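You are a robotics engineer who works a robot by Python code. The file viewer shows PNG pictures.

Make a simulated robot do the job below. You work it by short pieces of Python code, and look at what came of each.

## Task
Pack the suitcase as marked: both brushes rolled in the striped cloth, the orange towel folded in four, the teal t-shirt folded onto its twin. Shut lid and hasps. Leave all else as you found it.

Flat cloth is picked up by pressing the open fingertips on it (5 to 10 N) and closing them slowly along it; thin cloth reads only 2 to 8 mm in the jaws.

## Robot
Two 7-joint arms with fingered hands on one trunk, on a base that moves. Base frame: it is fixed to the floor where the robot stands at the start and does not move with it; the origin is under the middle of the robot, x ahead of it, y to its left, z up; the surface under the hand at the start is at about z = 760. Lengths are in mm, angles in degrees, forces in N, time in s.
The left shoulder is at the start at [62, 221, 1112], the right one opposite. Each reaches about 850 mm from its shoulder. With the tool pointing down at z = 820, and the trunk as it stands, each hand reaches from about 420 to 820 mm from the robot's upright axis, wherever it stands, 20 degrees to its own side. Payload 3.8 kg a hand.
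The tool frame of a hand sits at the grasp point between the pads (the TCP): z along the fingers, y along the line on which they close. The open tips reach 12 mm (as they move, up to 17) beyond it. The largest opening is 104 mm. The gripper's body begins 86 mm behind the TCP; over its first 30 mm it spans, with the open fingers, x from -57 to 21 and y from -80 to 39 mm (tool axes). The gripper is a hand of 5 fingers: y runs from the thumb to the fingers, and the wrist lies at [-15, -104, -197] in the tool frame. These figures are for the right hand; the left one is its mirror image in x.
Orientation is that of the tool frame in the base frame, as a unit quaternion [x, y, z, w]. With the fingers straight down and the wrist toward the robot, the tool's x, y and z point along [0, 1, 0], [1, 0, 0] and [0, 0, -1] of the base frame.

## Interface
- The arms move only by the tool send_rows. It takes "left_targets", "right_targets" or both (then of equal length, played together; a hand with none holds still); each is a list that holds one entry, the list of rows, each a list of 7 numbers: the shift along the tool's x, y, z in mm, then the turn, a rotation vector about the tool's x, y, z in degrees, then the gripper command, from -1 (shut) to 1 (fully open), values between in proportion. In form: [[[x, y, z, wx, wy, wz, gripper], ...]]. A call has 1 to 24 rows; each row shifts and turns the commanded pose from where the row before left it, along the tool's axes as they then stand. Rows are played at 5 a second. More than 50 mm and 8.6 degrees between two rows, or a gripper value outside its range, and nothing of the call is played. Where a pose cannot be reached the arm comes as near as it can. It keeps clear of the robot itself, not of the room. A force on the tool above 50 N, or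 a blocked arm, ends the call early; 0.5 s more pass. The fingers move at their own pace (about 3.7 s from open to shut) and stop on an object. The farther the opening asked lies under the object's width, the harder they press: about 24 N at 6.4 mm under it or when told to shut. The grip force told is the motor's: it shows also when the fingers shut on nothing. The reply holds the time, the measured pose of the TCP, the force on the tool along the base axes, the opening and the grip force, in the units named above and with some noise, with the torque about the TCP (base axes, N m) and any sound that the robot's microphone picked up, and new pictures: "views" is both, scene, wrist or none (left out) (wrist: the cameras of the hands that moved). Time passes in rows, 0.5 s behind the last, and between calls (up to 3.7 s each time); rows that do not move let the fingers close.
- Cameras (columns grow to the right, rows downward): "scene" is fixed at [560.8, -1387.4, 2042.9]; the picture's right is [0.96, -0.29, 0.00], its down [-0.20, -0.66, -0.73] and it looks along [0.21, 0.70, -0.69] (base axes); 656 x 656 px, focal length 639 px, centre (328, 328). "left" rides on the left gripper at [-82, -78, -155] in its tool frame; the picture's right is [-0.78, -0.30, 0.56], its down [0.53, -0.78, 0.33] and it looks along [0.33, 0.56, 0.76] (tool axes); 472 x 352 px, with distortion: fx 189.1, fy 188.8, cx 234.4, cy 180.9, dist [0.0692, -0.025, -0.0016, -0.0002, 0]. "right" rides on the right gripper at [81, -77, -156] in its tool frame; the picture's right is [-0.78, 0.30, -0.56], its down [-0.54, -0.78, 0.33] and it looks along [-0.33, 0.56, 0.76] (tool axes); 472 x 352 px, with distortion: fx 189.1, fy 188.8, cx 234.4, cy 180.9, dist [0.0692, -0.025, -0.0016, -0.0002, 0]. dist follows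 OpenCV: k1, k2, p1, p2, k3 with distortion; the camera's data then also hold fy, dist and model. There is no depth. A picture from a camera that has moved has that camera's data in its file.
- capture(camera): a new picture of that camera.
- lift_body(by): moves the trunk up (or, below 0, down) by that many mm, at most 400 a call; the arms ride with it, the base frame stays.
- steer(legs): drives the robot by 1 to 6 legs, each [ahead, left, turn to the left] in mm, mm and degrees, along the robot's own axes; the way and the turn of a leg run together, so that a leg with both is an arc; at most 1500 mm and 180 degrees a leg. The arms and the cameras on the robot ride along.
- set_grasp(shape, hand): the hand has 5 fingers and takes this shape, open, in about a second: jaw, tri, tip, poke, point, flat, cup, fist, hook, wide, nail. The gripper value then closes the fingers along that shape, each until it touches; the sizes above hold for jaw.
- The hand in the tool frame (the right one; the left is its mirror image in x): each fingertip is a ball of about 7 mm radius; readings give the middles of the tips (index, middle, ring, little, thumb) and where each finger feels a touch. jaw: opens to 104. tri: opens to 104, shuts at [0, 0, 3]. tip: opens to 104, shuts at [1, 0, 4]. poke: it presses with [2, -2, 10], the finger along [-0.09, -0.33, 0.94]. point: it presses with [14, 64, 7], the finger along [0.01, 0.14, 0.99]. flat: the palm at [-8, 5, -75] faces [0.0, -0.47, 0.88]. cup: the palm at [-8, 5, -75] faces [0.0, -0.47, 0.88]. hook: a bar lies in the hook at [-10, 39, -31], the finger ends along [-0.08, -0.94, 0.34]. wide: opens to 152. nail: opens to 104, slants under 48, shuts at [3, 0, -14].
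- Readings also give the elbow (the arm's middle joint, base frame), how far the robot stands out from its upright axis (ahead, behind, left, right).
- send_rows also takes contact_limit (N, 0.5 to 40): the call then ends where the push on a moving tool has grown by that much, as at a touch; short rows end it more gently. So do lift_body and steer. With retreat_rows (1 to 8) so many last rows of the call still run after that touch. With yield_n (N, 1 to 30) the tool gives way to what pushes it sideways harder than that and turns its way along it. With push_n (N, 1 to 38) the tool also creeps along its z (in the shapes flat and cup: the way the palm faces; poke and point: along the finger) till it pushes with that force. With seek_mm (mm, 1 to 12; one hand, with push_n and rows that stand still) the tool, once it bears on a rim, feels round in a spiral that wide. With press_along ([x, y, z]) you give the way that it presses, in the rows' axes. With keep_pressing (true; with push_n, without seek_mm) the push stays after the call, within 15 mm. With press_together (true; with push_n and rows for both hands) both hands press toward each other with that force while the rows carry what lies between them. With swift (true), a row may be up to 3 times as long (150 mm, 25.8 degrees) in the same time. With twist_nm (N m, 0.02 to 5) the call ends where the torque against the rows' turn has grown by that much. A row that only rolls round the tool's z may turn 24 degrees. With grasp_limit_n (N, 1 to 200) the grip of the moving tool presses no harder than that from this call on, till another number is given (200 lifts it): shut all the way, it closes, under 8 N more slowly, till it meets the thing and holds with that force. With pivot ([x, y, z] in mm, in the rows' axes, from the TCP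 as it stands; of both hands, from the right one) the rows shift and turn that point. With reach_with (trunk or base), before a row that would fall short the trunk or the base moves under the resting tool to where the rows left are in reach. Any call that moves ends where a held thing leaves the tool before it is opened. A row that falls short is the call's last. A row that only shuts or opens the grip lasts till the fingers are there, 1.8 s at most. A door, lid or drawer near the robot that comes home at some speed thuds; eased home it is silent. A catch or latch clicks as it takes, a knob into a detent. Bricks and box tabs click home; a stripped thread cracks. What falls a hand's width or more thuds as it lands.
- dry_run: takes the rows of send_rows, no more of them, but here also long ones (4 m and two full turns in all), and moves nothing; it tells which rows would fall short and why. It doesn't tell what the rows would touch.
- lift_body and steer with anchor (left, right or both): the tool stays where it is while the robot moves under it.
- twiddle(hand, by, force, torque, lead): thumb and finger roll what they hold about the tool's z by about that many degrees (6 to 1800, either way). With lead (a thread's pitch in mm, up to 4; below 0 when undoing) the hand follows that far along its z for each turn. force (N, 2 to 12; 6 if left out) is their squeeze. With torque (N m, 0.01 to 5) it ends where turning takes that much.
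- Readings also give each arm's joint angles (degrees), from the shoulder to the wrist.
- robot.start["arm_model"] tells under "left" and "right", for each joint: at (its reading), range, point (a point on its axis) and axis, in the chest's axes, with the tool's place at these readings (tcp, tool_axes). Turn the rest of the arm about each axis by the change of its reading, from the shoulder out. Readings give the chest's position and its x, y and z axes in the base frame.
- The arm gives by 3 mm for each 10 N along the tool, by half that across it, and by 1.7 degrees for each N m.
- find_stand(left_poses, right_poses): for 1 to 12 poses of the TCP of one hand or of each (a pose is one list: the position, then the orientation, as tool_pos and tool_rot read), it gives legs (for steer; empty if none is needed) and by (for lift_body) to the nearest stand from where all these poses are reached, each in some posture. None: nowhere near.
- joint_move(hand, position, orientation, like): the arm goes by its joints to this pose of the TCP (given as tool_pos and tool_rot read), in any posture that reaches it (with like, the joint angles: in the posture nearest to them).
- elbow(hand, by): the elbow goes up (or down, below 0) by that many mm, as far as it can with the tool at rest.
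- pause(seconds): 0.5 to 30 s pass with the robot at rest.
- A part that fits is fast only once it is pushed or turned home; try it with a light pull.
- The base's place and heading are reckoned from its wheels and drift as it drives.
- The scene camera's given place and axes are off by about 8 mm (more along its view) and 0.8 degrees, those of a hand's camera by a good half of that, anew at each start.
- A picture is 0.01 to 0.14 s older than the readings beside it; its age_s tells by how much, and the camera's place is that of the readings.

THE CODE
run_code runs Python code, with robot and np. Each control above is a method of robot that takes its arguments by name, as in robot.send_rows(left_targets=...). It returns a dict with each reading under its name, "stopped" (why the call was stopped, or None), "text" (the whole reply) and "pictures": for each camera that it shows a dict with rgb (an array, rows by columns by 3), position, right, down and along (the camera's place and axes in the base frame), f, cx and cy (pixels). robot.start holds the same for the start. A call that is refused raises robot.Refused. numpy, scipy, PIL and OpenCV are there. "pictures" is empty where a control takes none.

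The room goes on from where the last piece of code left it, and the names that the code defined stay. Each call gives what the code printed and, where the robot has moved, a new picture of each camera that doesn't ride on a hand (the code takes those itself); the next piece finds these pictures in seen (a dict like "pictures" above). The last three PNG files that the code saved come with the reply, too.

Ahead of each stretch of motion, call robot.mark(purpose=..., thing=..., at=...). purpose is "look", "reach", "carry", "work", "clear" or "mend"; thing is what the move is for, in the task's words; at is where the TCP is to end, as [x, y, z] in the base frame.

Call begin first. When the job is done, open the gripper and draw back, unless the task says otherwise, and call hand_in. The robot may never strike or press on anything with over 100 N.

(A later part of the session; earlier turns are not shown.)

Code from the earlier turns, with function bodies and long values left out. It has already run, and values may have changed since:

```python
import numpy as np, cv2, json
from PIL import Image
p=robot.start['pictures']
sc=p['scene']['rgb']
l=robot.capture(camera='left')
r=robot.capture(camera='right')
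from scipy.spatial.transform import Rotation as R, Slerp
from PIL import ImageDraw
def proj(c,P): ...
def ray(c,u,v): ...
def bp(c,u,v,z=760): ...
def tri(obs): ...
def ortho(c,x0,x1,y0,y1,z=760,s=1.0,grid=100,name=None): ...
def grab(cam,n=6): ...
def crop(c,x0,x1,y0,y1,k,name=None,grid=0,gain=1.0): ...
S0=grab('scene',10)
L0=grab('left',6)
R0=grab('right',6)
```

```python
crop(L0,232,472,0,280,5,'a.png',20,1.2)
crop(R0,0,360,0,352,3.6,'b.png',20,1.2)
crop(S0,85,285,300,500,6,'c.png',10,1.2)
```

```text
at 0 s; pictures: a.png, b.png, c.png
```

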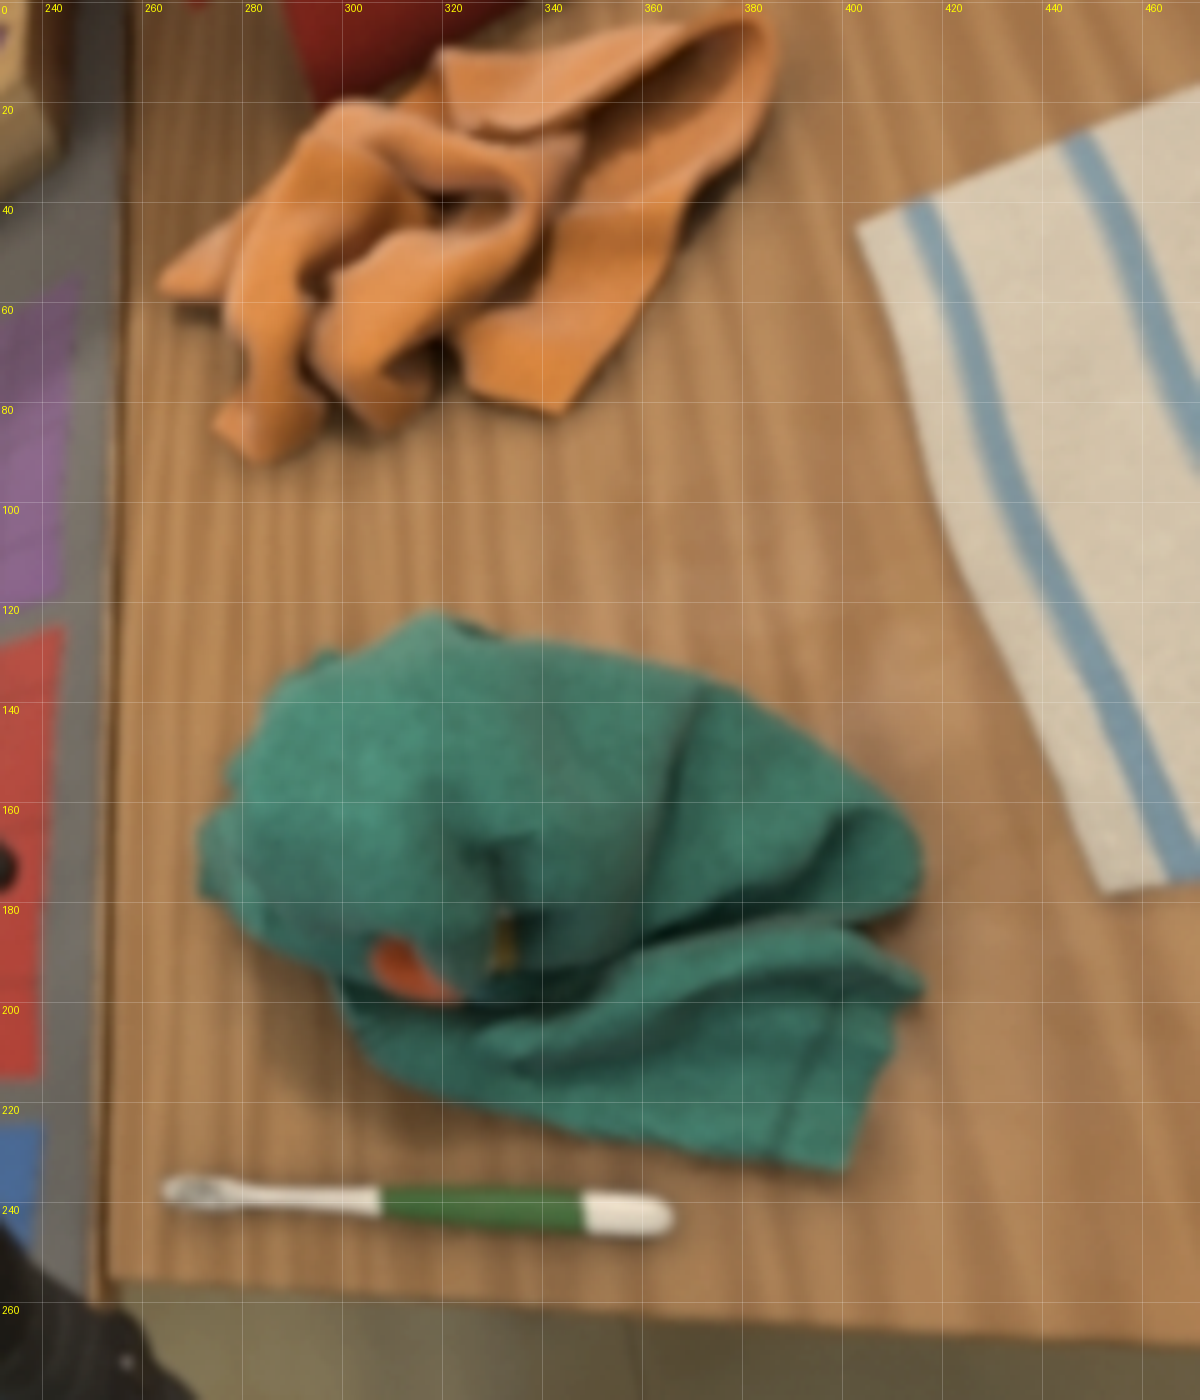

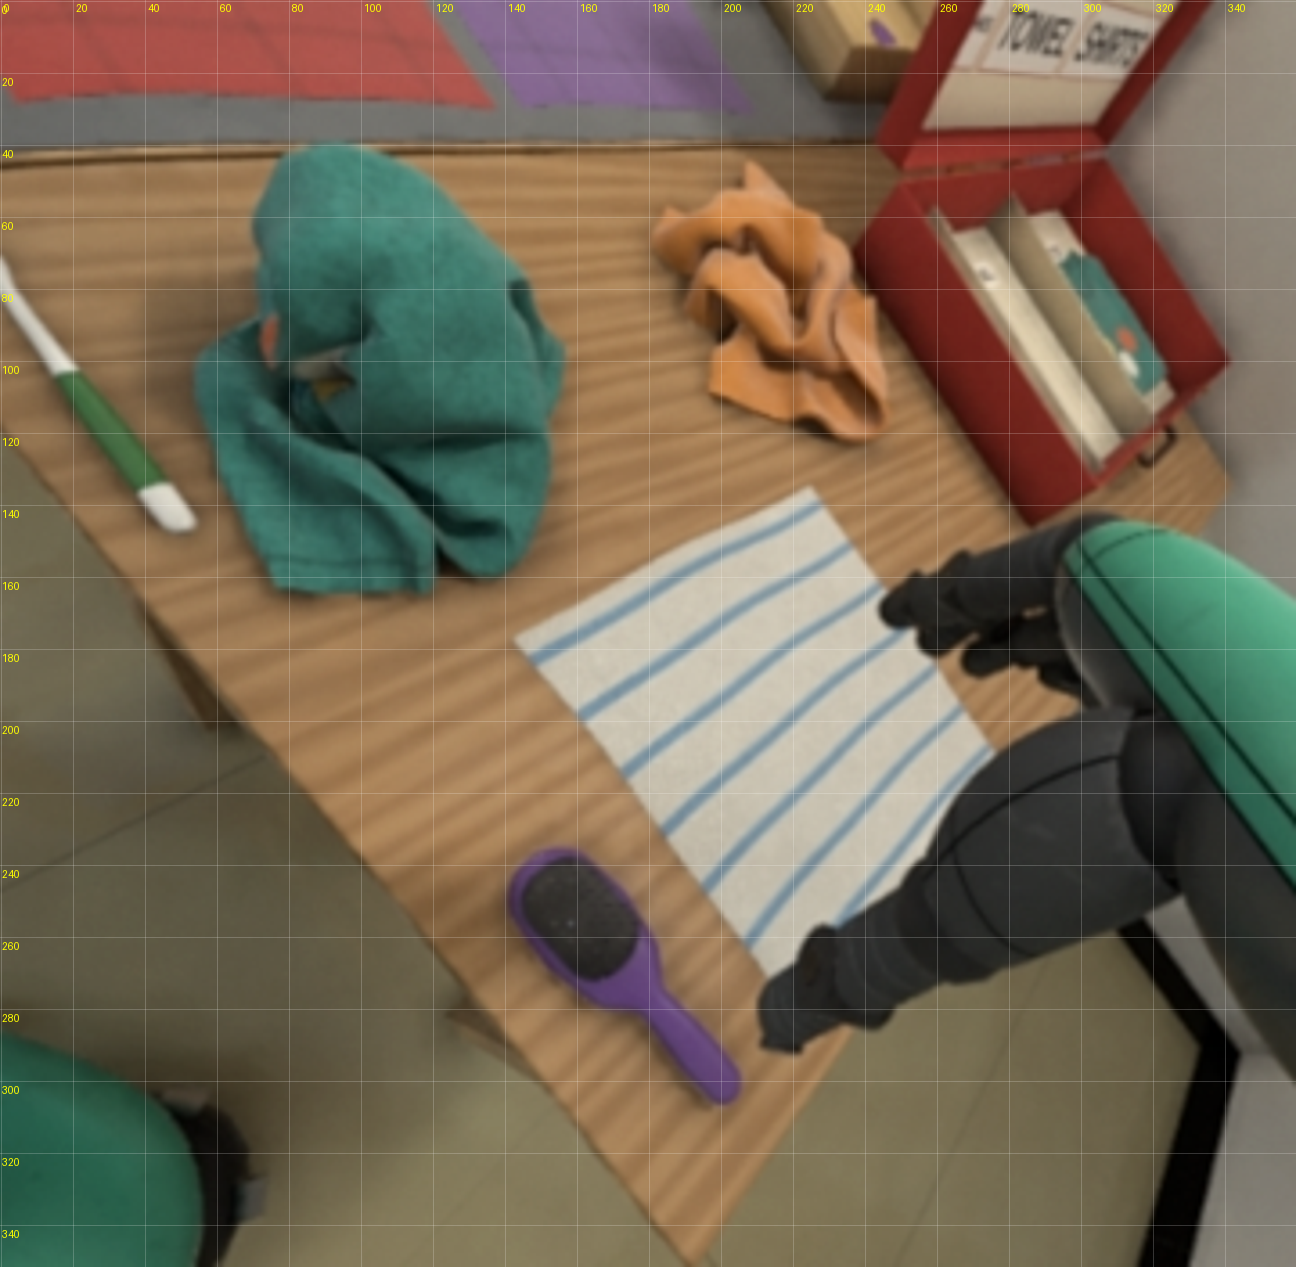

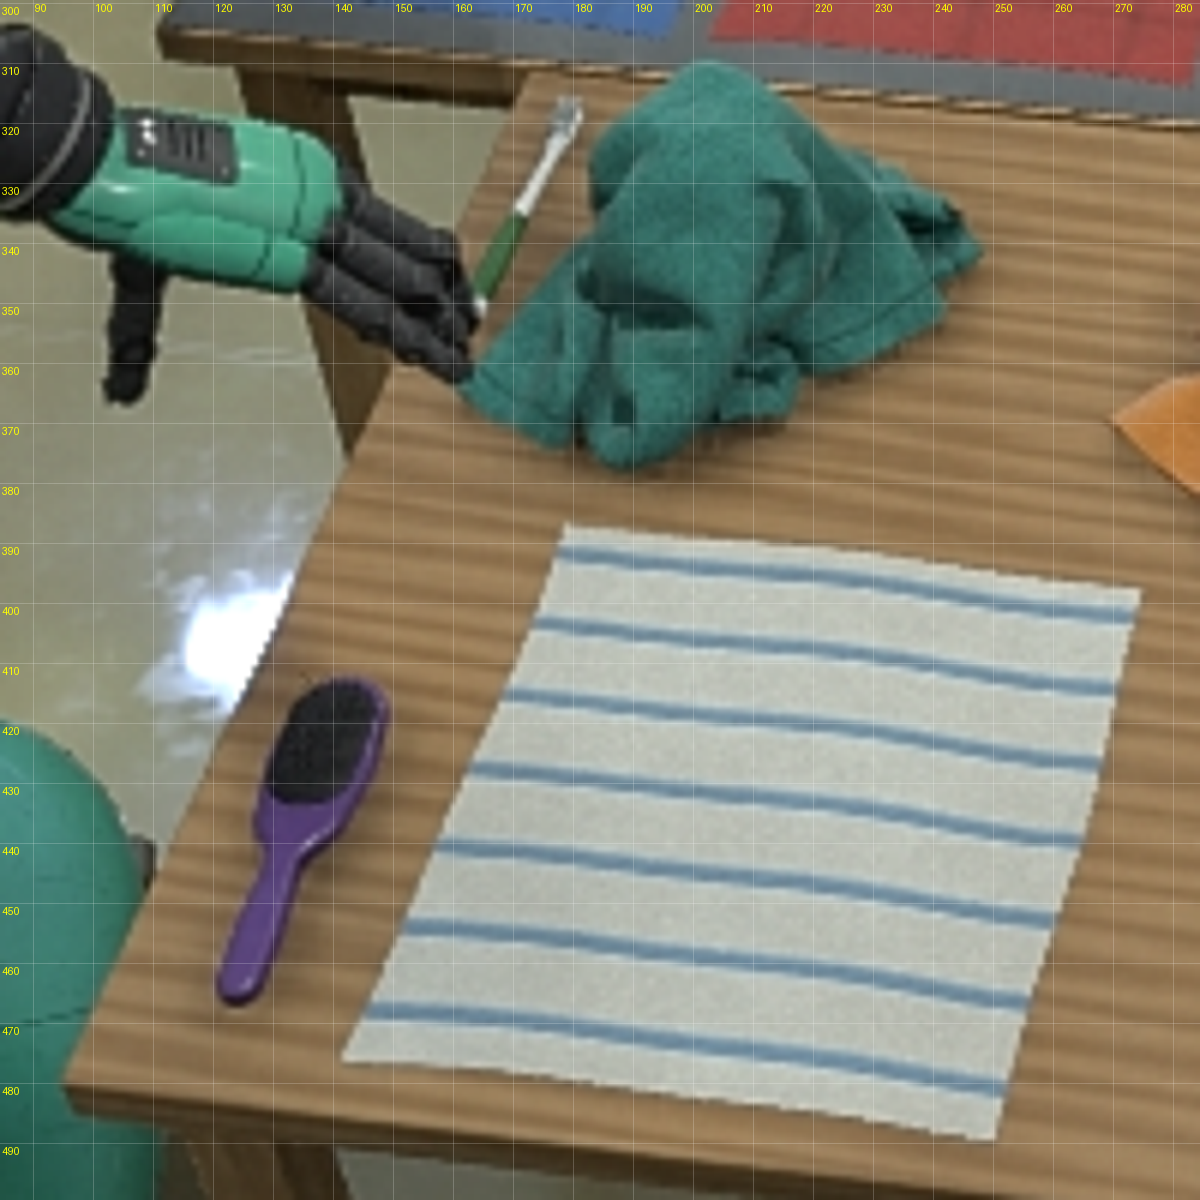

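```python
from scipy.optimize import least_squares
obs={
'cBL':dict(S=(178.7,386.5),L=(451.9,178.7),R=(142,176.7)),
'cBR':dict(S=(274.8,397.8),L=(402.3,45.3),R=(224.8,134.2)),
'tFL':dict(S=(94.8,479.7),R=(192,351.4)),
'tBL':dict(S=(172.5,311.5),L=(253.5,255.1)),
'tFR':dict(S=(586,539),R=(341.2,134.8)),
'tw':dict(S=(269.5,369.5),L=(343.9,82.7),R=(196.4,108.7)),
'g1':dict(S=(171.2,335),L=(307.5,239.9),R=(17.8,102.8)),
'g2':dict(S=(164.5,349),L=(348.3,241.7),R=(41.7,134.5)),
'rFL':dict(S=(202.5,306),L=(239.3,215.3),R=(3.7,27.8)),
'rFR':dict(S=(282.8,313.5),L=(244.5,124.5),R=(137.3,29.5)),
'sFLb':dict(S=(355,451.8),R=(285.9,145.6)),
'sFLt':dict(S=(355.5,431.3),R=(304.2,134.2)),
'sBLt':dict(S=(367.8,337),R=(250,50)),
'sBLb':dict(L=(295.3,21.1),R=(236.4,68.9)),
'sFRt':dict(S=(578,455),R=(341.4,99.8)),
'sBRt':dict(S=(559.5,355.3),R=(306.2,43.1)),
}
cams0=dict(S=S0,L=L0,R=R0)
def adj(c,q):
    c=dict(c);Rm=R.from_rotvec(np.radians(q[3:6]))
    c['position']=np.asarray(c['position'])+q[:3]
    for k in('right','down','along'): c[k]=Rm.apply(c[k])
    return c
st=robot.start
def tipw(st,h,i): return np.array(st[h+'_tool_pos'])+R.from_quat(st[h+'_tool_rot']).apply(st[h+'_fingertips'][i])
names=list(obs)
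P0=np.array([tri([(cams0[k],*uv) for k,uv in obs[n].items()])[0] for n in names])
plane=['cBL','cBR','tFL','tBL','tFR','sFLb','sBLb']
def res(x):
    cs={k:adj(cams0[k],x[6*i:6*i+6]) for i,k in enumerate('SLR')}
    zt=x[18];P=x[19:].reshape(-1,3);r=[]
    for n,Pn in zip(names,P):
        for k,uv in obs[n].items(): r+=list((proj(cs[k],Pn)-uv)/0.7)
        if n in plane: r.append((Pn[2]-zt-(2 if n[0]=='c' else 0))/1.0)
    r+=list(x[0:3]/8)+list(x[3:6]/0.6)+list(x[6:9]/4)+list(x[9:12]/0.45)+list(x[12:15]/4)+list(x[15:18]/0.45)
    r+=list((proj(cs['S'],tipw(st,'right',4))-(105.2,363.7))/1.5)+list((proj(cs['S'],tipw(st,'left',4))-(138.8,282.8))/1.5)
    r.append((zt-760)/10)
    return np.array(r)
sol=least_squares(res,np.r_[np.zeros(18),760,P0.ravel()])
x=sol.x;print(np.round(x[:18].reshape(3,6),2).tolist(),x[18],sol.cost)
PT=dict(zip(names,x[19:].reshape(-1,3)))
for n in names: print(n,PT[n])
qS=x[:6].copy();qL0=x[6:12].copy();qR0=x[12:18].copy()
d=PT['tFR']-PT['tFL'];print(np.degrees(np.arctan2(d[1],d[0])),np.linalg.norm(d))
d=PT['tBL']-PT['tFL'];print(np.degrees(np.arctan2(d[1],d[0])),np.linalg.norm(d))
```

```text
[[3.07, 2.88, 1.96, -0.09, -0.21, 0.12], [1.94, 0.61, 2.52, -0.18, -0.1, 0.3], [-0.81, -1.01, -3.57, -0.26, 0.27, -0.58]] 762.2315727880734 8.015027630535586
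cBL [ 516.6 -191.2  764.4]
cBR [ 752.7 -299.8  763.9]
tFL [ 292.  -421.1  761.9]
tBL [537.5 119.1 762.3]
tFR [1306.5 -883.1  761.9]
tw [ 761.4 -199.9  765.1]
g1 [520.5  11.1 767.8]
g2 [494.6 -41.3 768.5]
rFL [627.5 120.2 760.6]
rFR [852.   14.7 762.5]
sFLb [ 899.7 -523.1  762.8]
sFLt [ 897.6 -523.   845.7]
sBLt [1029.6 -234.4  847.3]
sBLb [1048.6 -237.3  762.4]
sFRt [1357.9 -731.9  846.4]
sBRt [1489.5 -441.6  845.8]
-24.48680366326337 1114.6763263650892
65.56227374397136 593.2984492120681
at 0 s; pictures: none, as the robot has not moved
```

```python
TH=-24.45; TO=np.array([292.,-421.,0.]); RT=R.from_euler('z',TH,degrees=True); ZT=761.
# W = true world (start frame); T = table frame; B = told base frame (drifts). Bcor maps T->B
def T2W(P): return RT.apply(np.asarray(P,float))+TO
def W2T(P): return RT.inv().apply(np.asarray(P,float)-TO)
class Fr: pass
F=Fr(); F.R=RT; F.o=TO.copy()
def T2B(P): return F.R.apply(np.asarray(P,float))+F.o
def B2T(P): return F.R.inv().apply(np.asarray(P,float)-F.o)
def camT(c,kind):
    c=dict(c)
    if kind=='scene':
        c=adj(c,qS); c['position']=W2T(c['position'])
        for k in('right','down','along'): c[k]=RT.inv().apply(c[k])
    else:
        M=np.array([c['right'],c['down'],c['along']]).T
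        q=HC[kind]
        c['position']=B2T(np.asarray(c['position'])+M@q[:3])
        M2=M@R.from_rotvec(np.radians(q[3:])).as_matrix()
        for i,k in enumerate(('right','down','along')): c[k]=F.R.inv().apply(M2[:,i])
    return c
def tocam(c,q):
    M=np.array([c['right'],c['down'],c['along']]).T
    return np.r_[M.T@q[:3],M.T@q[3:]]
HC=dict(left=tocam(L0,qL0),right=tocam(R0,qR0))
def G(cam,n=5): return camT(grab(cam,n),cam)
S0T=camT(S0,'scene');L0T=camT(L0,'left');R0T=camT(R0,'right')
for n in names: print(n,W2T(PT[n]))
print('robot',W2T([0,0,0]),'cam',S0T['position'])
ortho(S0T,-150,1250,-100,750,z=ZT,s=1,name='a.png')
ortho(R0T,-50,650,-50,650,z=ZT+5,s=1.6,grid=50,name='b.png')
ortho(L0T,-50,650,250,650,z=ZT+5,s=1.8,grid=50,name='c.png')
```

```text
cBL [109.3 302.2 764.4]
cBR [369.2 301.  763.9]
tFL [  0.1  -0.  761.9]
tBL [ -0.1 593.3 762.3]
tFR [1114.7   -0.8  761.9]
tw [335.8 395.5 765.1]
g1 [ 29.1 488.  767.8]
g2 [ 27.3 429.5 768.5]
rFL [ 81.4 631.5 760.6]
rFR [329.5 628.4 762.5]
sFLb [595.4 158.6 762.8]
sFLt [593.5 157.8 845.7]
sBLt [594.3 475.2 847.3]
sBLb [612.7 480.4 762.4]
sFRt [1099.   158.1  846.4]
sBRt [1098.6  476.9  845.8]
robot [-440.1  262.4    0. ] cam [ 646.3 -764.6 2044.9]
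at 0 s; pictures: a.png, b.png, c.png
```

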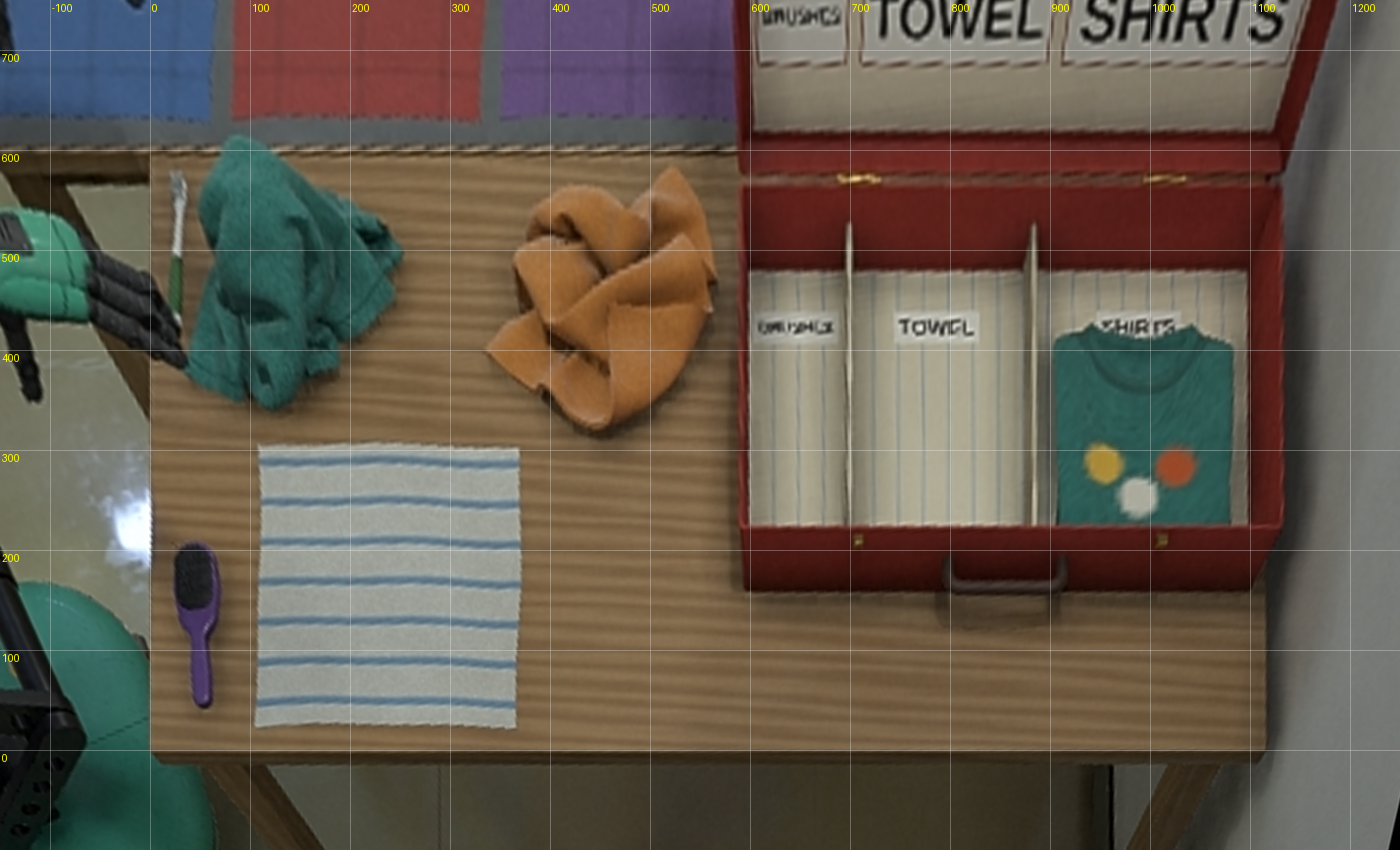

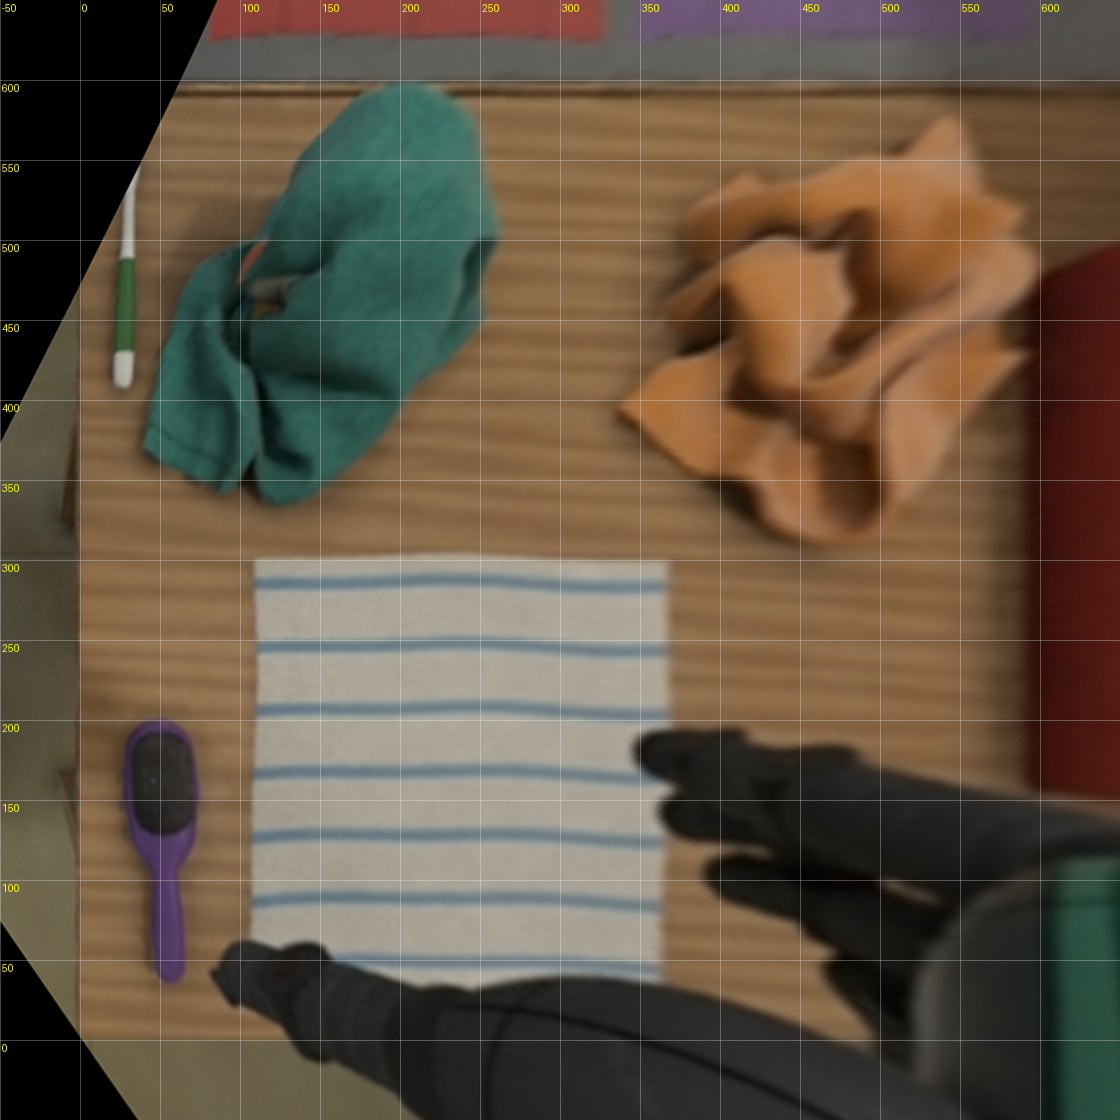

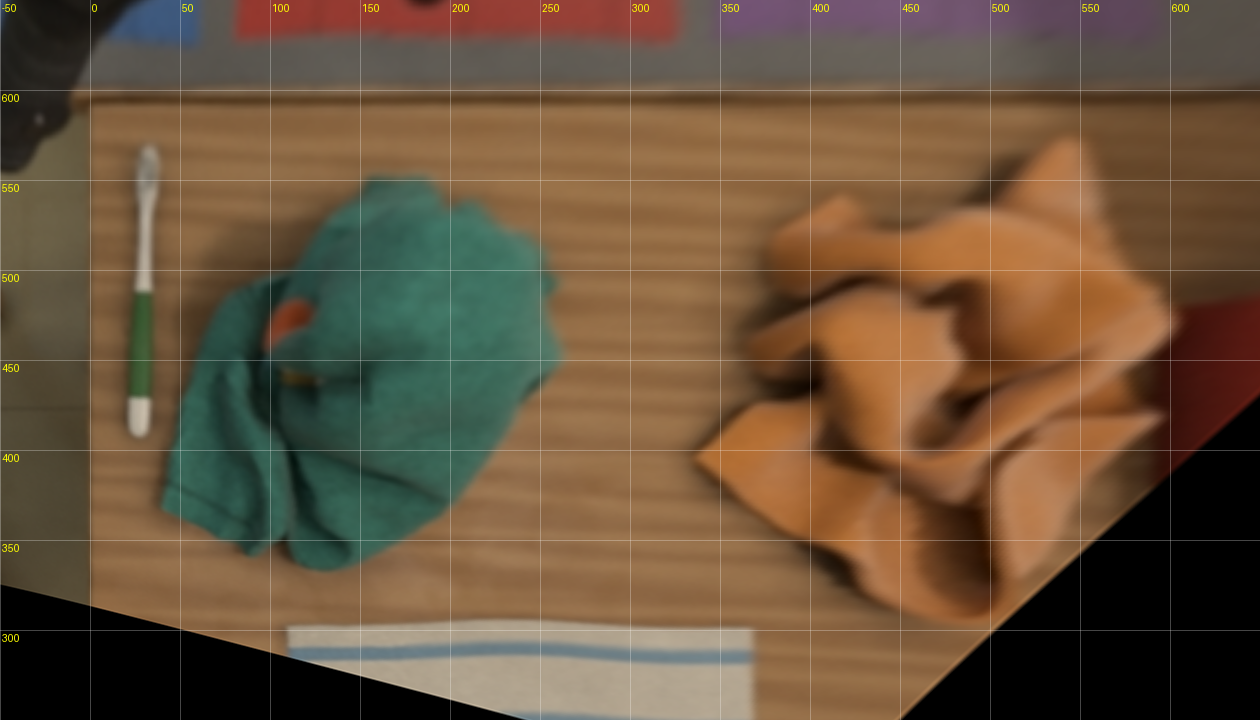

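```python
AM=robot.start['arm_model']
ST=dict(robot.start)   # last state
def upd(r):
    for k,v in r.items():
        if k not in('pictures',): ST[k]=v
    return r
def _rot(ax,a):
    x,y,z=ax;c=np.cos(a);s=np.sin(a);C=1-c
    return np.array([[c+x*x*C,x*y*C-z*s,x*z*C+y*s],[y*x*C+z*s,c+y*y*C,y*z*C-x*s],[z*x*C-y*s,z*y*C+x*s,c+z*z*C]])
AMn={h:dict(at=np.array(m['at']),rng=np.array(m['range']),pt=np.array(m['point']),ax=np.array(m['axis'])/np.linalg.norm(m['axis'],axis=1)[:,None],tcp=np.array(m['tcp']),ta=R.from_matrix(np.array(m['tool_axes']).T).as_matrix()) for h,m in AM.items()}
def fk(h,q,full=False):
    m=AMn[h];Rm=np.eye(3);t=np.zeros(3);pts=[];axs=[]
    for i in range(7):
        p_=Rm@m['pt'][i]+t;a=Rm@m['ax'][i];pts.append(p_);axs.append(a)
        Q=_rot(a,np.radians(q[i]-m['at'][i]));Rm=Q@Rm;t=Q@(t-p_)+p_
    P=Rm@m['tcp']+t;M=Rm@m['ta']
    return (P,M,np.array(pts),np.array(axs)) if full else (P,M)
def chestT(stand=None,dz=0):
    # chest pose in T; stand=(u,v,heading) for a planned stand
    if stand is None:
        return B2T(ST['chest position']),F.R.inv().as_matrix()@np.array(ST['chest axes']).T
    Q=R.from_euler('z',stand[2],degrees=True).as_matrix()
    return np.array([stand[0],stand[1],dz])+Q@np.array(robot.start['chest position']),Q@np.array(robot.start['chest axes']).T
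def ik(h,P,Rt,q0,ch,it=80,mar=4):
    cp,cm=ch;Pd=cm.T@(np.asarray(P)-cp);Md=cm.T@Rt.as_matrix();q=np.array(q0,float);rg=AMn[h]['rng']
    lo=rg[:,0]+mar;hi=rg[:,1]-mar
    for k in range(it):
        p_,M,pts,axs=fk(h,q,True)
        e=np.r_[Pd-p_,200*R.from_matrix(Md@M.T).as_rotvec()]
        if np.linalg.norm(e)<0.3:break
        J=np.vstack([np.cross(axs,p_-pts).T,200*axs.T])
        n=np.linalg.norm(e);e2=e*min(1,80/n);w=np.ones(7)
        for _ in range(3):
            Jw=J*w;dq=np.degrees(w*(Jw.T@np.linalg.solve(Jw@Jw.T+100*np.eye(6),e2)))
            bad=((q>=hi)&(dq>0))|((q<=lo)&(dq<0))
            if not bad.any():break
            w[bad]=0
        q=np.clip(q+dq,lo,hi)
    return q,np.linalg.norm(e[:3]),np.degrees(np.linalg.norm(e[3:])/200),cm@pts[3]+cp
def ori(yaw,pitch=0,roll=0):
    # yaw: heading (in T) of the tool's y (thumb->fingers); pitch>0: fingertips swing forward (toward heading); roll about heading
    base=R.from_matrix(np.array([[0,1,0],[1,0,0],[0,0,-1.]]).T)
    return R.from_euler('z',yaw,degrees=True)*R.from_euler('x',roll,degrees=True)*R.from_euler('y',-pitch,degrees=True)*base
def pose(h): return B2T(ST[h+'_tool_pos']),F.R.inv()*R.from_quat(ST[h+'_tool_rot'])
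def ypr(Rt):
    base=R.from_matrix(np.array([[0,1,0],[1,0,0],[0,0,-1.]]).T)
    e=(Rt*base.inv()).as_euler('ZXY',degrees=True);return np.array([e[0],-e[2],e[1]])
for h in('left','right'):
    P,Rt=pose(h);print(h,P,ypr(Rt));print(ik(h,P,Rt,ST[h+'_joint angles'],chestT()))
def reachmap(h,stand,P,yaw,pitches,roll=0,dz=0):
    out=[]
    for pt_ in pitches:
        best=None
        for q0 in([26,108,-4,135,84,-60,49],[85,29,-66,110,46,-97,68],[40,40,-30,90,0,0,0],[60,70,0,90,90,-30,0],[30,60,-40,100,-60,40,100]):
            r=ik(h,P,ori(yaw,pt_,roll),q0,chestT(stand,dz))
            if best is None or r[1]+3*r[2]<best[1]+3*best[2]-0.5:best=r
        out.append((pt_,round(best[1]),round(best[2]),best[0].round().tolist()))
    return out
for o in reachmap('right',(-400,162,0),[220,120,785],0,[40,20,0,-20,-40,-60,-80]):print(o)
for o in reachmap('right',(250,-400,90),[220,150,785],180,[40,20,0,-20,-40,-60,-80]):print(o)
for o in reachmap('left',(250,-400,90),[220,150,785],0,[40,20,0,-20,-40,-60,-80]):print(o)
```

```text
left [ 29.1 506.2 961.1] [24.4  0.2 -0.3]
(array([ 85.1,  29.2, -66.2, 110.1,  46.2, -97.5,  68. ]), np.float64(0.001374515266311266), np.float64(0.00018407673596538814), array([-286. ,  705.6, 1052.3]))
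right [ 75.2 181.1 998.2] [24.9  0.2 -0.1]
(array([ 26.1, 108.3,  -3.7, 135.2,  83.8, -59.5,  49.5]), np.float64(0.003679290329152547), np.float64(0.0010257259516670302), array([-173.4, -164.6, 1205.9]))
(40, 0, 0, [64.0, 31.0, -87.0, 97.0, -25.0, -67.0, 98.0])
(20, 0, 0, [69.0, 30.0, -82.0, 96.0, 6.0, -66.0, 80.0])
(0, 0, 0, [74.0, 25.0, -76.0, 84.0, 34.0, -71.0, 62.0])
(-20, 0, 0, [79.0, 14.0, -71.0, 62.0, 53.0, -79.0, 45.0])
(-40, 14, 1, [88.0, -14.0, -31.0, 6.0, 28.0, -84.0, 16.0])
(-60, 48, 28, [86.0, -9.0, -11.0, 6.0, -160.0, 90.0, 168.0])
(-80, 82, 35, [86.0, -10.0, -13.0, 6.0, -160.0, 99.0, 168.0])
(40, 0, 0, [88.0, 26.0, -115.0, 63.0, 13.0, 51.0, 59.0])
(20, 0, 0, [73.0, 28.0, -77.0, 71.0, 121.0, -51.0, -72.0])
(0, 0, 0, [77.0, 21.0, -76.0, 71.0, 95.0, -62.0, -50.0])
(-20, 0, 0, [82.0, 10.0, -79.0, 63.0, 81.0, -75.0, -40.0])
(-40, 0, 0, [86.0, -6.0, -85.0, 46.0, 73.0, -87.0, -38.0])
(-60, 12, 4, [85.0, -19.0, -90.0, 30.0, 64.0, -95.0, -40.0])
(-80, 62, 17, [110.0, -19.0, -143.0, 52.0, 117.0, -75.0, -32.0])
(40, 0, 0, [47.0, 22.0, -33.0, 63.0, 112.0, -73.0, -88.0])
(20, 0, 0, [70.0, 35.0, -73.0, 73.0, 122.0, -56.0, -76.0])
(0, 0, 0, [76.0, 29.0, -74.0, 76.0, 98.0, -63.0, -54.0])
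(-20, 0, 0, [81.0, 20.0, -78.0, 71.0, 82.0, -76.0, -42.0])
(-40, 0, 0, [85.0, 7.0, -84.0, 60.0, 73.0, -88.0, -37.0])
(-60, 0, 0, [86.0, -11.0, -93.0, 37.0, 67.0, -97.0, -40.0])
(-80, 17, 5, [80.0, -19.0, -90.0, 29.0, 46.0, -105.0, -42.0])
at 0 s; pictures: none, as the robot has not moved
```

```python
Sw=adj(S0,qS)
def bpy(c,u,v,y):
    d=ray(c,u,v);o=np.asarray(c['position']);return o+d*(y-o[1])/d[1]
print('knee1 near end',bpy(Sw,45,413,-100),'far end',bpy(Sw,46,350,100))
print('knee2 near end',bpy(Sw,71,465,-100),'far end',bpy(Sw,70,408,100))
# hairbrush: two views
for z in (766,776,786):
    a=ortho(S0T,0,110,20,230,z=z,s=3.5,grid=20);b=ortho(R0T,0,110,20,230,z=z,s=3.5,grid=20)
    im=Image.new('RGB',(a.size[0]*2,a.size[1]));im.paste(a,(0,0));im.paste(b,(a.size[0],0));im.save({766:'a',776:'b',786:'c'}[z]+'.png')
stand=(-370,162,0)
for h,P,yaw in[('left',[30,480,765],0),('left',[215,150,770],0),('left',[130,245,765],-20),('left',[345,245,765],-20),('right',[50,120,765],0),('right',[130,80,765],20),('right',[345,80,765],20)]:
    print(h,P,reachmap(h,stand,P,yaw,[30,0,-30]))
```

```text
knee1 near end [ 151.9 -100.   676.9] far end [164.6 100.  723.9]
knee2 near end [ 155.8 -100.   430.8] far end [162.9 100.  462.3]
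left [30, 480, 765] [(30, 0, 0, [73.0, 97.0, -118.0, 135.0, -47.0, -47.0, 122.0]), (0, 0, 0, [25.0, 97.0, -49.0, 134.0, 29.0, -41.0, 72.0]), (-30, 0, 0, [-46.0, 110.0, 29.0, 115.0, 83.0, -54.0, 42.0])]
left [215, 150, 770] [(30, 0, 0, [67.0, 23.0, -90.0, 97.0, -11.0, -74.0, 93.0]), (0, 0, 0, [73.0, 19.0, -79.0, 86.0, 30.0, -75.0, 70.0]), (-30, 0, 0, [79.0, 3.0, -72.0, 50.0, 58.0, -84.0, 44.0])]
left [130, 245, 765] [(30, 0, 0, [52.0, 56.0, -81.0, 122.0, -20.0, -47.0, 86.0]), (0, 0, 0, [65.0, 48.0, -77.0, 115.0, 35.0, -62.0, 53.0]), (-30, 0, 0, [73.0, 31.0, -73.0, 89.0, 62.0, -85.0, 35.0])]
left [345, 245, 765] [(30, 0, 0, [64.0, 31.0, -72.0, 73.0, 6.0, -22.0, 62.0]), (0, 0, 0, [77.0, 17.0, -72.0, 50.0, 57.0, -48.0, 15.0]), (-30, 64, 1, [33.0, -8.0, -8.0, 105.0, -4.0, -111.0, -8.0])]
right [50, 120, 765] [(30, 0, 0, [59.0, 39.0, -101.0, 128.0, -25.0, -93.0, 99.0]), (0, 0, 0, [64.0, 39.0, -85.0, 126.0, 20.0, -88.0, 85.0]), (-30, 0, 0, [66.0, 32.0, -73.0, 106.0, 55.0, -93.0, 68.0])]
right [130, 80, 765] [(30, 0, 0, [52.0, 56.0, -81.0, 122.0, -20.0, -47.0, 86.0]), (0, 0, 0, [65.0, 47.0, -77.0, 114.0, 35.0, -62.0, 53.0]), (-30, 0, 0, [73.0, 31.0, -73.0, 89.0, 62.0, -85.0, 35.0])]
right [345, 80, 765] [(30, 0, 0, [64.0, 31.0, -73.0, 73.0, 5.0, -22.0, 62.0]), (0, 0, 0, [77.0, 17.0, -72.0, 50.0, 57.0, -48.0, 15.0]), (-30, 133, 5, [90.0, 5.0, -93.0, 30.0, 91.0, -72.0, 5.0])]
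at 0 s; pictures: a.png, b.png, c.png
```

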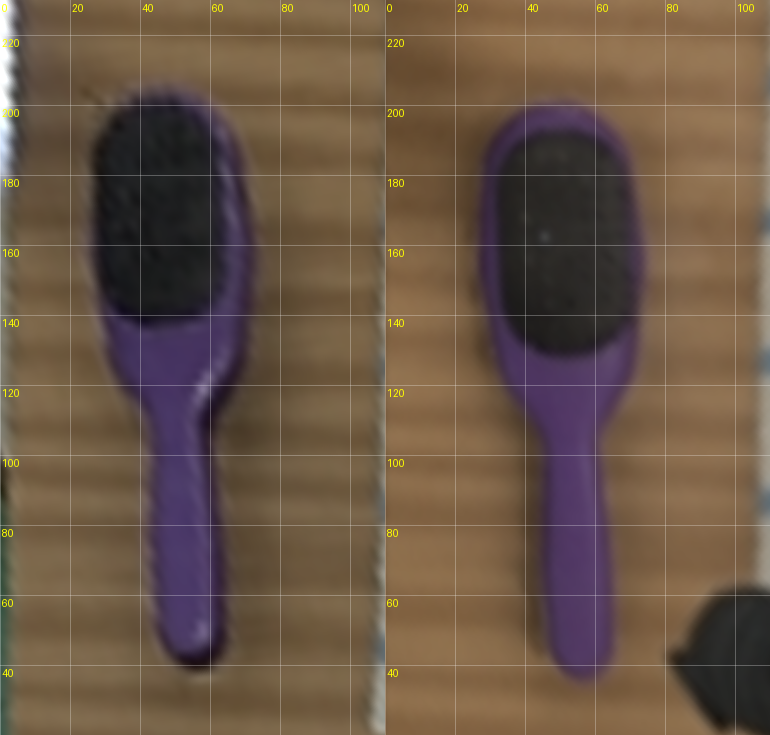

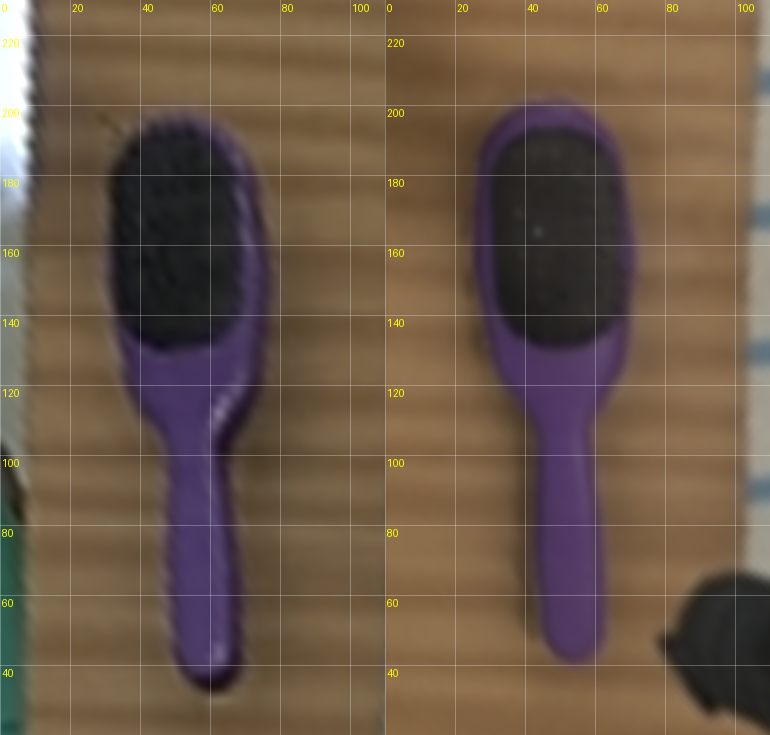

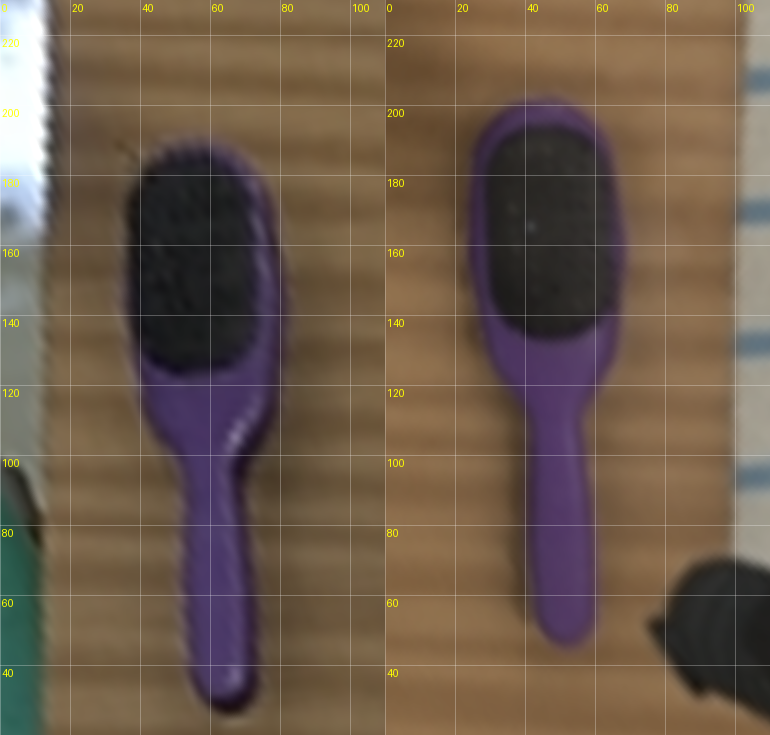

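```python
from scipy.interpolate import PchipInterpolator
GW=dict(left=104.,right=104.)   # commanded openings
def g_of(w): return float(np.clip(w/52.-1,-1,1))
def show(r=None,tips=False):
    for h in('left','right'):
        P,Rt=pose(h)
        print(h[0].upper(),P,'ypr',ypr(Rt),'w',ST[h+'_width'],'gf',ST[h+'_finger_force'],'F',F.R.inv().apply(ST[h+'_contact_force']),'q',np.round(ST[h+'_joint angles']).astype(int).tolist())
        if tips: print('   tips',ST[h+'_fingertips'])
    if r is not None:
        print('t',ST['clock'],'stopped',r['stopped'],{k:v for k,v in r.items() if k not in robot.start and k not in('pictures',)})
def path(h,wps,start=None):
    # wps: list of (P,(yaw,pitch,roll) or Rotation or None,width or None)
    P0,R0_=start[:2] if start else pose(h);Ps=[P0];Rs=[R0_];Ws=[GW[h]]
    for w in wps:
        Ps.append(Ps[-1] if w[0] is None else np.asarray(w[0],float))
        o=w[1] if len(w)>1 else None
        Rs.append(Rs[-1] if o is None else (o if isinstance(o,R) else ori(*o)))
        Ws.append(Ws[-1] if len(w)<3 or w[2] is None else w[2])
    return np.array(Ps),Rs,np.array(Ws,float)
def plan(left=None,right=None,v=40,va=7.5,n=None,ease=True,lin=False,starts={}):
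    hs={h:path(h,w,starts.get(h)) for h,w in(('left',left),('right',right)) if w is not None}
    K=max(len(x[0]) for x in hs.values())
    assert all(len(x[0])==K for x in hs.values())
    seg=np.zeros(K-1)
    for Ps,Rs,Ws in hs.values():
        for i in range(K-1):
            seg[i]=max(seg[i],np.linalg.norm(Ps[i+1]-Ps[i])/v,np.degrees((Rs[i].inv()*Rs[i+1]).magnitude())/va,abs(Ws[i+1]-Ws[i])/6 if n is None and False else 0,0.05)
    s=np.r_[0,np.cumsum(seg)]
    N=n or max(1,int(np.ceil(s[-1]*(1.0)+(1 if ease and s[-1]>2 else 0))))
    while True:
        w=np.ones(N)
        if ease and N>=4: w[0]=w[-1]=0.5
        t=np.cumsum(w)/w.sum()*s[-1];t[-1]=s[-1];out={};ok=True
        for h,(Ps,Rs,Ws) in hs.items():
            Pt=np.array([np.interp(t,s,Ps[:,k]) for k in range(3)]).T if (lin or K==2) else PchipInterpolator(s,Ps)(t)
            Rt=Slerp(s,R.concatenate(Rs))(np.clip(t,0,s[-1]));Wt=np.interp(t,s,Ws)
            rows=[];p_,r_=Ps[0],Rs[0]
            for k in range(N):
                d=r_.inv().apply(Pt[k]-p_);a=np.degrees((r_.inv()*Rt[k]).as_rotvec())
                if np.linalg.norm(d)>49.5 or np.linalg.norm(a)>8.5: ok=False
                rows.append([*map(float,d),*map(float,a),g_of(Wt[k])]);p_,r_=Pt[k],Rt[k]
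            out[h]=dict(rows=rows,P=Pt,R=Rt,W=Wt)
        if ok: return out
        N+=1
def dry(pl):
    N=len(next(iter(pl.values()))['rows'])
    if N>24:
        k=int(np.ceil(N/24));kw={}
        for h,x in pl.items():
            p_,r_=pose(h);rows=[]
            for i in sorted(set(list(range(k-1,N,k))+[N-1])):
                rows.append([*map(float,r_.inv().apply(x['P'][i]-p_)),*map(float,np.degrees((r_.inv()*x['R'][i]).as_rotvec())),g_of(x['W'][i])]);p_,r_=x['P'][i],x['R'][i]
            kw[h+'_targets']=[rows]
    else: kw={h+'_targets':[x['rows']] for h,x in pl.items()}
    return robot.dry_run(**kw)['text']
LOG=[]
def play(pl,hold=0,**kw):
    rows={h:x['rows']+[[0]*6+[x['rows'][-1][6]]]*hold for h,x in pl.items()}
    N=len(next(iter(rows.values())));nch=int(np.ceil(N/24));sz=int(np.ceil(N/nch))
    for i in range(0,N,sz):
        r=upd(robot.send_rows(**{h+'_targets':[x[i:i+sz]] for h,x in rows.items()},**kw));LOG.append(r['text'])
        if r['stopped']:break
    for h,x in pl.items(): GW[h]=float(x['W'][-1])
    return r
def go(left=None,right=None,v=40,va=7.5,n=None,ease=True,lin=False,hold=0,**kw):
    return play(plan(left,right,v,va,n,ease,lin),hold,**kw)
def mark(purpose,thing,P): robot.mark(purpose=purpose,thing=thing,at=[float(round(a,1)) for a in T2B(P)])
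pl=plan(left=[([28,475,860],(5,0),34),([28,468,805],(-2,0),34)],right=[([53,165,880],(8,0),68),([50,160,815],(2.5,0),68)],v=25)
print(len(pl['left']['rows']),dry(pl))
mark('reach','both brushes',[28,468,805])
r=play(pl,hold=2);print(r['text']);show(r,True)
Lc=G('left');Rc=G('right')
a=ortho(Lc,-40,160,380,600,z=ZT+7,s=3,grid=20);b=ortho(Rc,-40,160,10,230,z=ZT+8,s=3,grid=20)
def side(ims,name):
    im=Image.new('RGB',(sum(i.size[0] for i in ims),max(i.size[1] for i in ims)));x=0
    for i in ims: im.paste(i,(x,0));x+=i.size[0]
    im.save(name)
side([a,b],'a.png');side([crop(Lc,0,472,0,352,1.7),crop(Rc,0,472,0,352,1.7)],'b.png')
```

```text
9 every row is in reach
left fingertips at the last pose, as now bent (base frame): [[560.0, -38.0, 802.0], [569.0, -23.0, 801.0], [577.0, -8.0, 805.0], [581.0, 7.0, 824.0], [458.0, 20.0, 803.0]]
right fingertips at the last pose, as now bent (base frame): [[459.0, -312.0, 813.0], [454.0, -328.0, 812.0], [447.0, -344.0, 816.0], [440.0, -357.0, 835.0], [348.0, -274.0, 814.0]]
clock: 2.6
left_tool_pos: [510.7, -6.1, 804.6]
left_tool_rot: [0.849, 0.529, 0.0, -0.002]
left_contact_force: [0.0, 0.0, 0.1]
left_mean force: [0.08, -0.02, -0.06]
left_wrist_torque: [0.01, 0.0, 0.0]
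left_width: 35.6
left_finger_force: 0.0
left_shape: jaw
left_fingertips: [[-6.0, 23.6, 4.1], [11.4, 23.8, 2.7], [27.3, 24.6, 0.2], [42.2, 26.8, -12.2], [0.0, -24.5, 3.6]]
left_joint angles: [71.2, 32.7, -76.5, 107.9, 38.7, -68.9, 49.3]
left_elbow: [293.1, 355.0, 989.9]
right_tool_pos: [403.0, -296.0, 815.2]
right_tool_rot: [0.828, 0.561, 0.0, -0.001]
right_contact_force: [-0.2, 0.1, -0.1]
right_mean force: [-0.09, -0.04, -0.17]
right_wrist_torque: [-0.03, -0.04, -0.01]
right_width: 71.0
right_finger_force: 0.1
right_shape: jaw
right_fingertips: [[6.0, 40.7, 3.0], [-9.9, 40.3, 3.7], [-26.7, 42.3, -0.1], [-43.1, 43.7, -13.0], [0.2, -41.8, 3.1]]
right_joint angles: [6.6, 87.2, -18.0, 141.3, 33.3, -72.2, 85.1]
right_elbow: [88.1, -512.0, 1086.0]
left joints allow a turn about the tool's z of: [190.0, -140.0]
right joints allow a turn about the tool's z of: [40.0, -360.0]
trunk travel left (down, up): [-193.0, 263.0]
robot x, y, heading: [-0.4, 0.1, 0.0]
stands out: [580.0, 320.0, 420.0, 580.0]
chest position: [22.8, -0.1, 1118.7]
chest axes: [[0.9834, 0.0, -0.1813], [0.0, 1.0, 0.0001], [0.1813, -0.0001, 0.9834]]
L [ 27.4 468.2 804.6] ypr [-1.7 -0.2  0.1] w 35.6 gf 0.0 F [0.  0.  0.1] q [71, 33, -76, 108, 39, -69, 49]
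   tips [[-6.0, 23.6, 4.1], [11.4, 23.8, 2.7], [27.3, 24.6, 0.2], [42.2, 26.8, -12.2], [0.0, -24.5, 3.6]]
R [ 49.3 159.7 815.2] ypr [ 2.7 -0.1  0.1] w 71.0 gf 0.1 F [-0.2  0.  -0.1] q [7, 87, -18, 141, 33, -72, 85]
   tips [[6.0, 40.7, 3.0], [-9.9, 40.3, 3.7], [-26.7, 42.3, -0.1], [-43.1, 43.7, -13.0], [0.2, -41.8, 3.1]]
t 2.6 stopped None {'left_mean force': [0.08, -0.02, -0.06], 'right_mean force': [-0.09, -0.04, -0.17], "left joints allow a turn about the tool's z of": [190.0, -140.0], "right joints allow a turn about the tool's z of": [40.0, -360.0]}
at 3 s; pictures: scene, a.png, b.png
```

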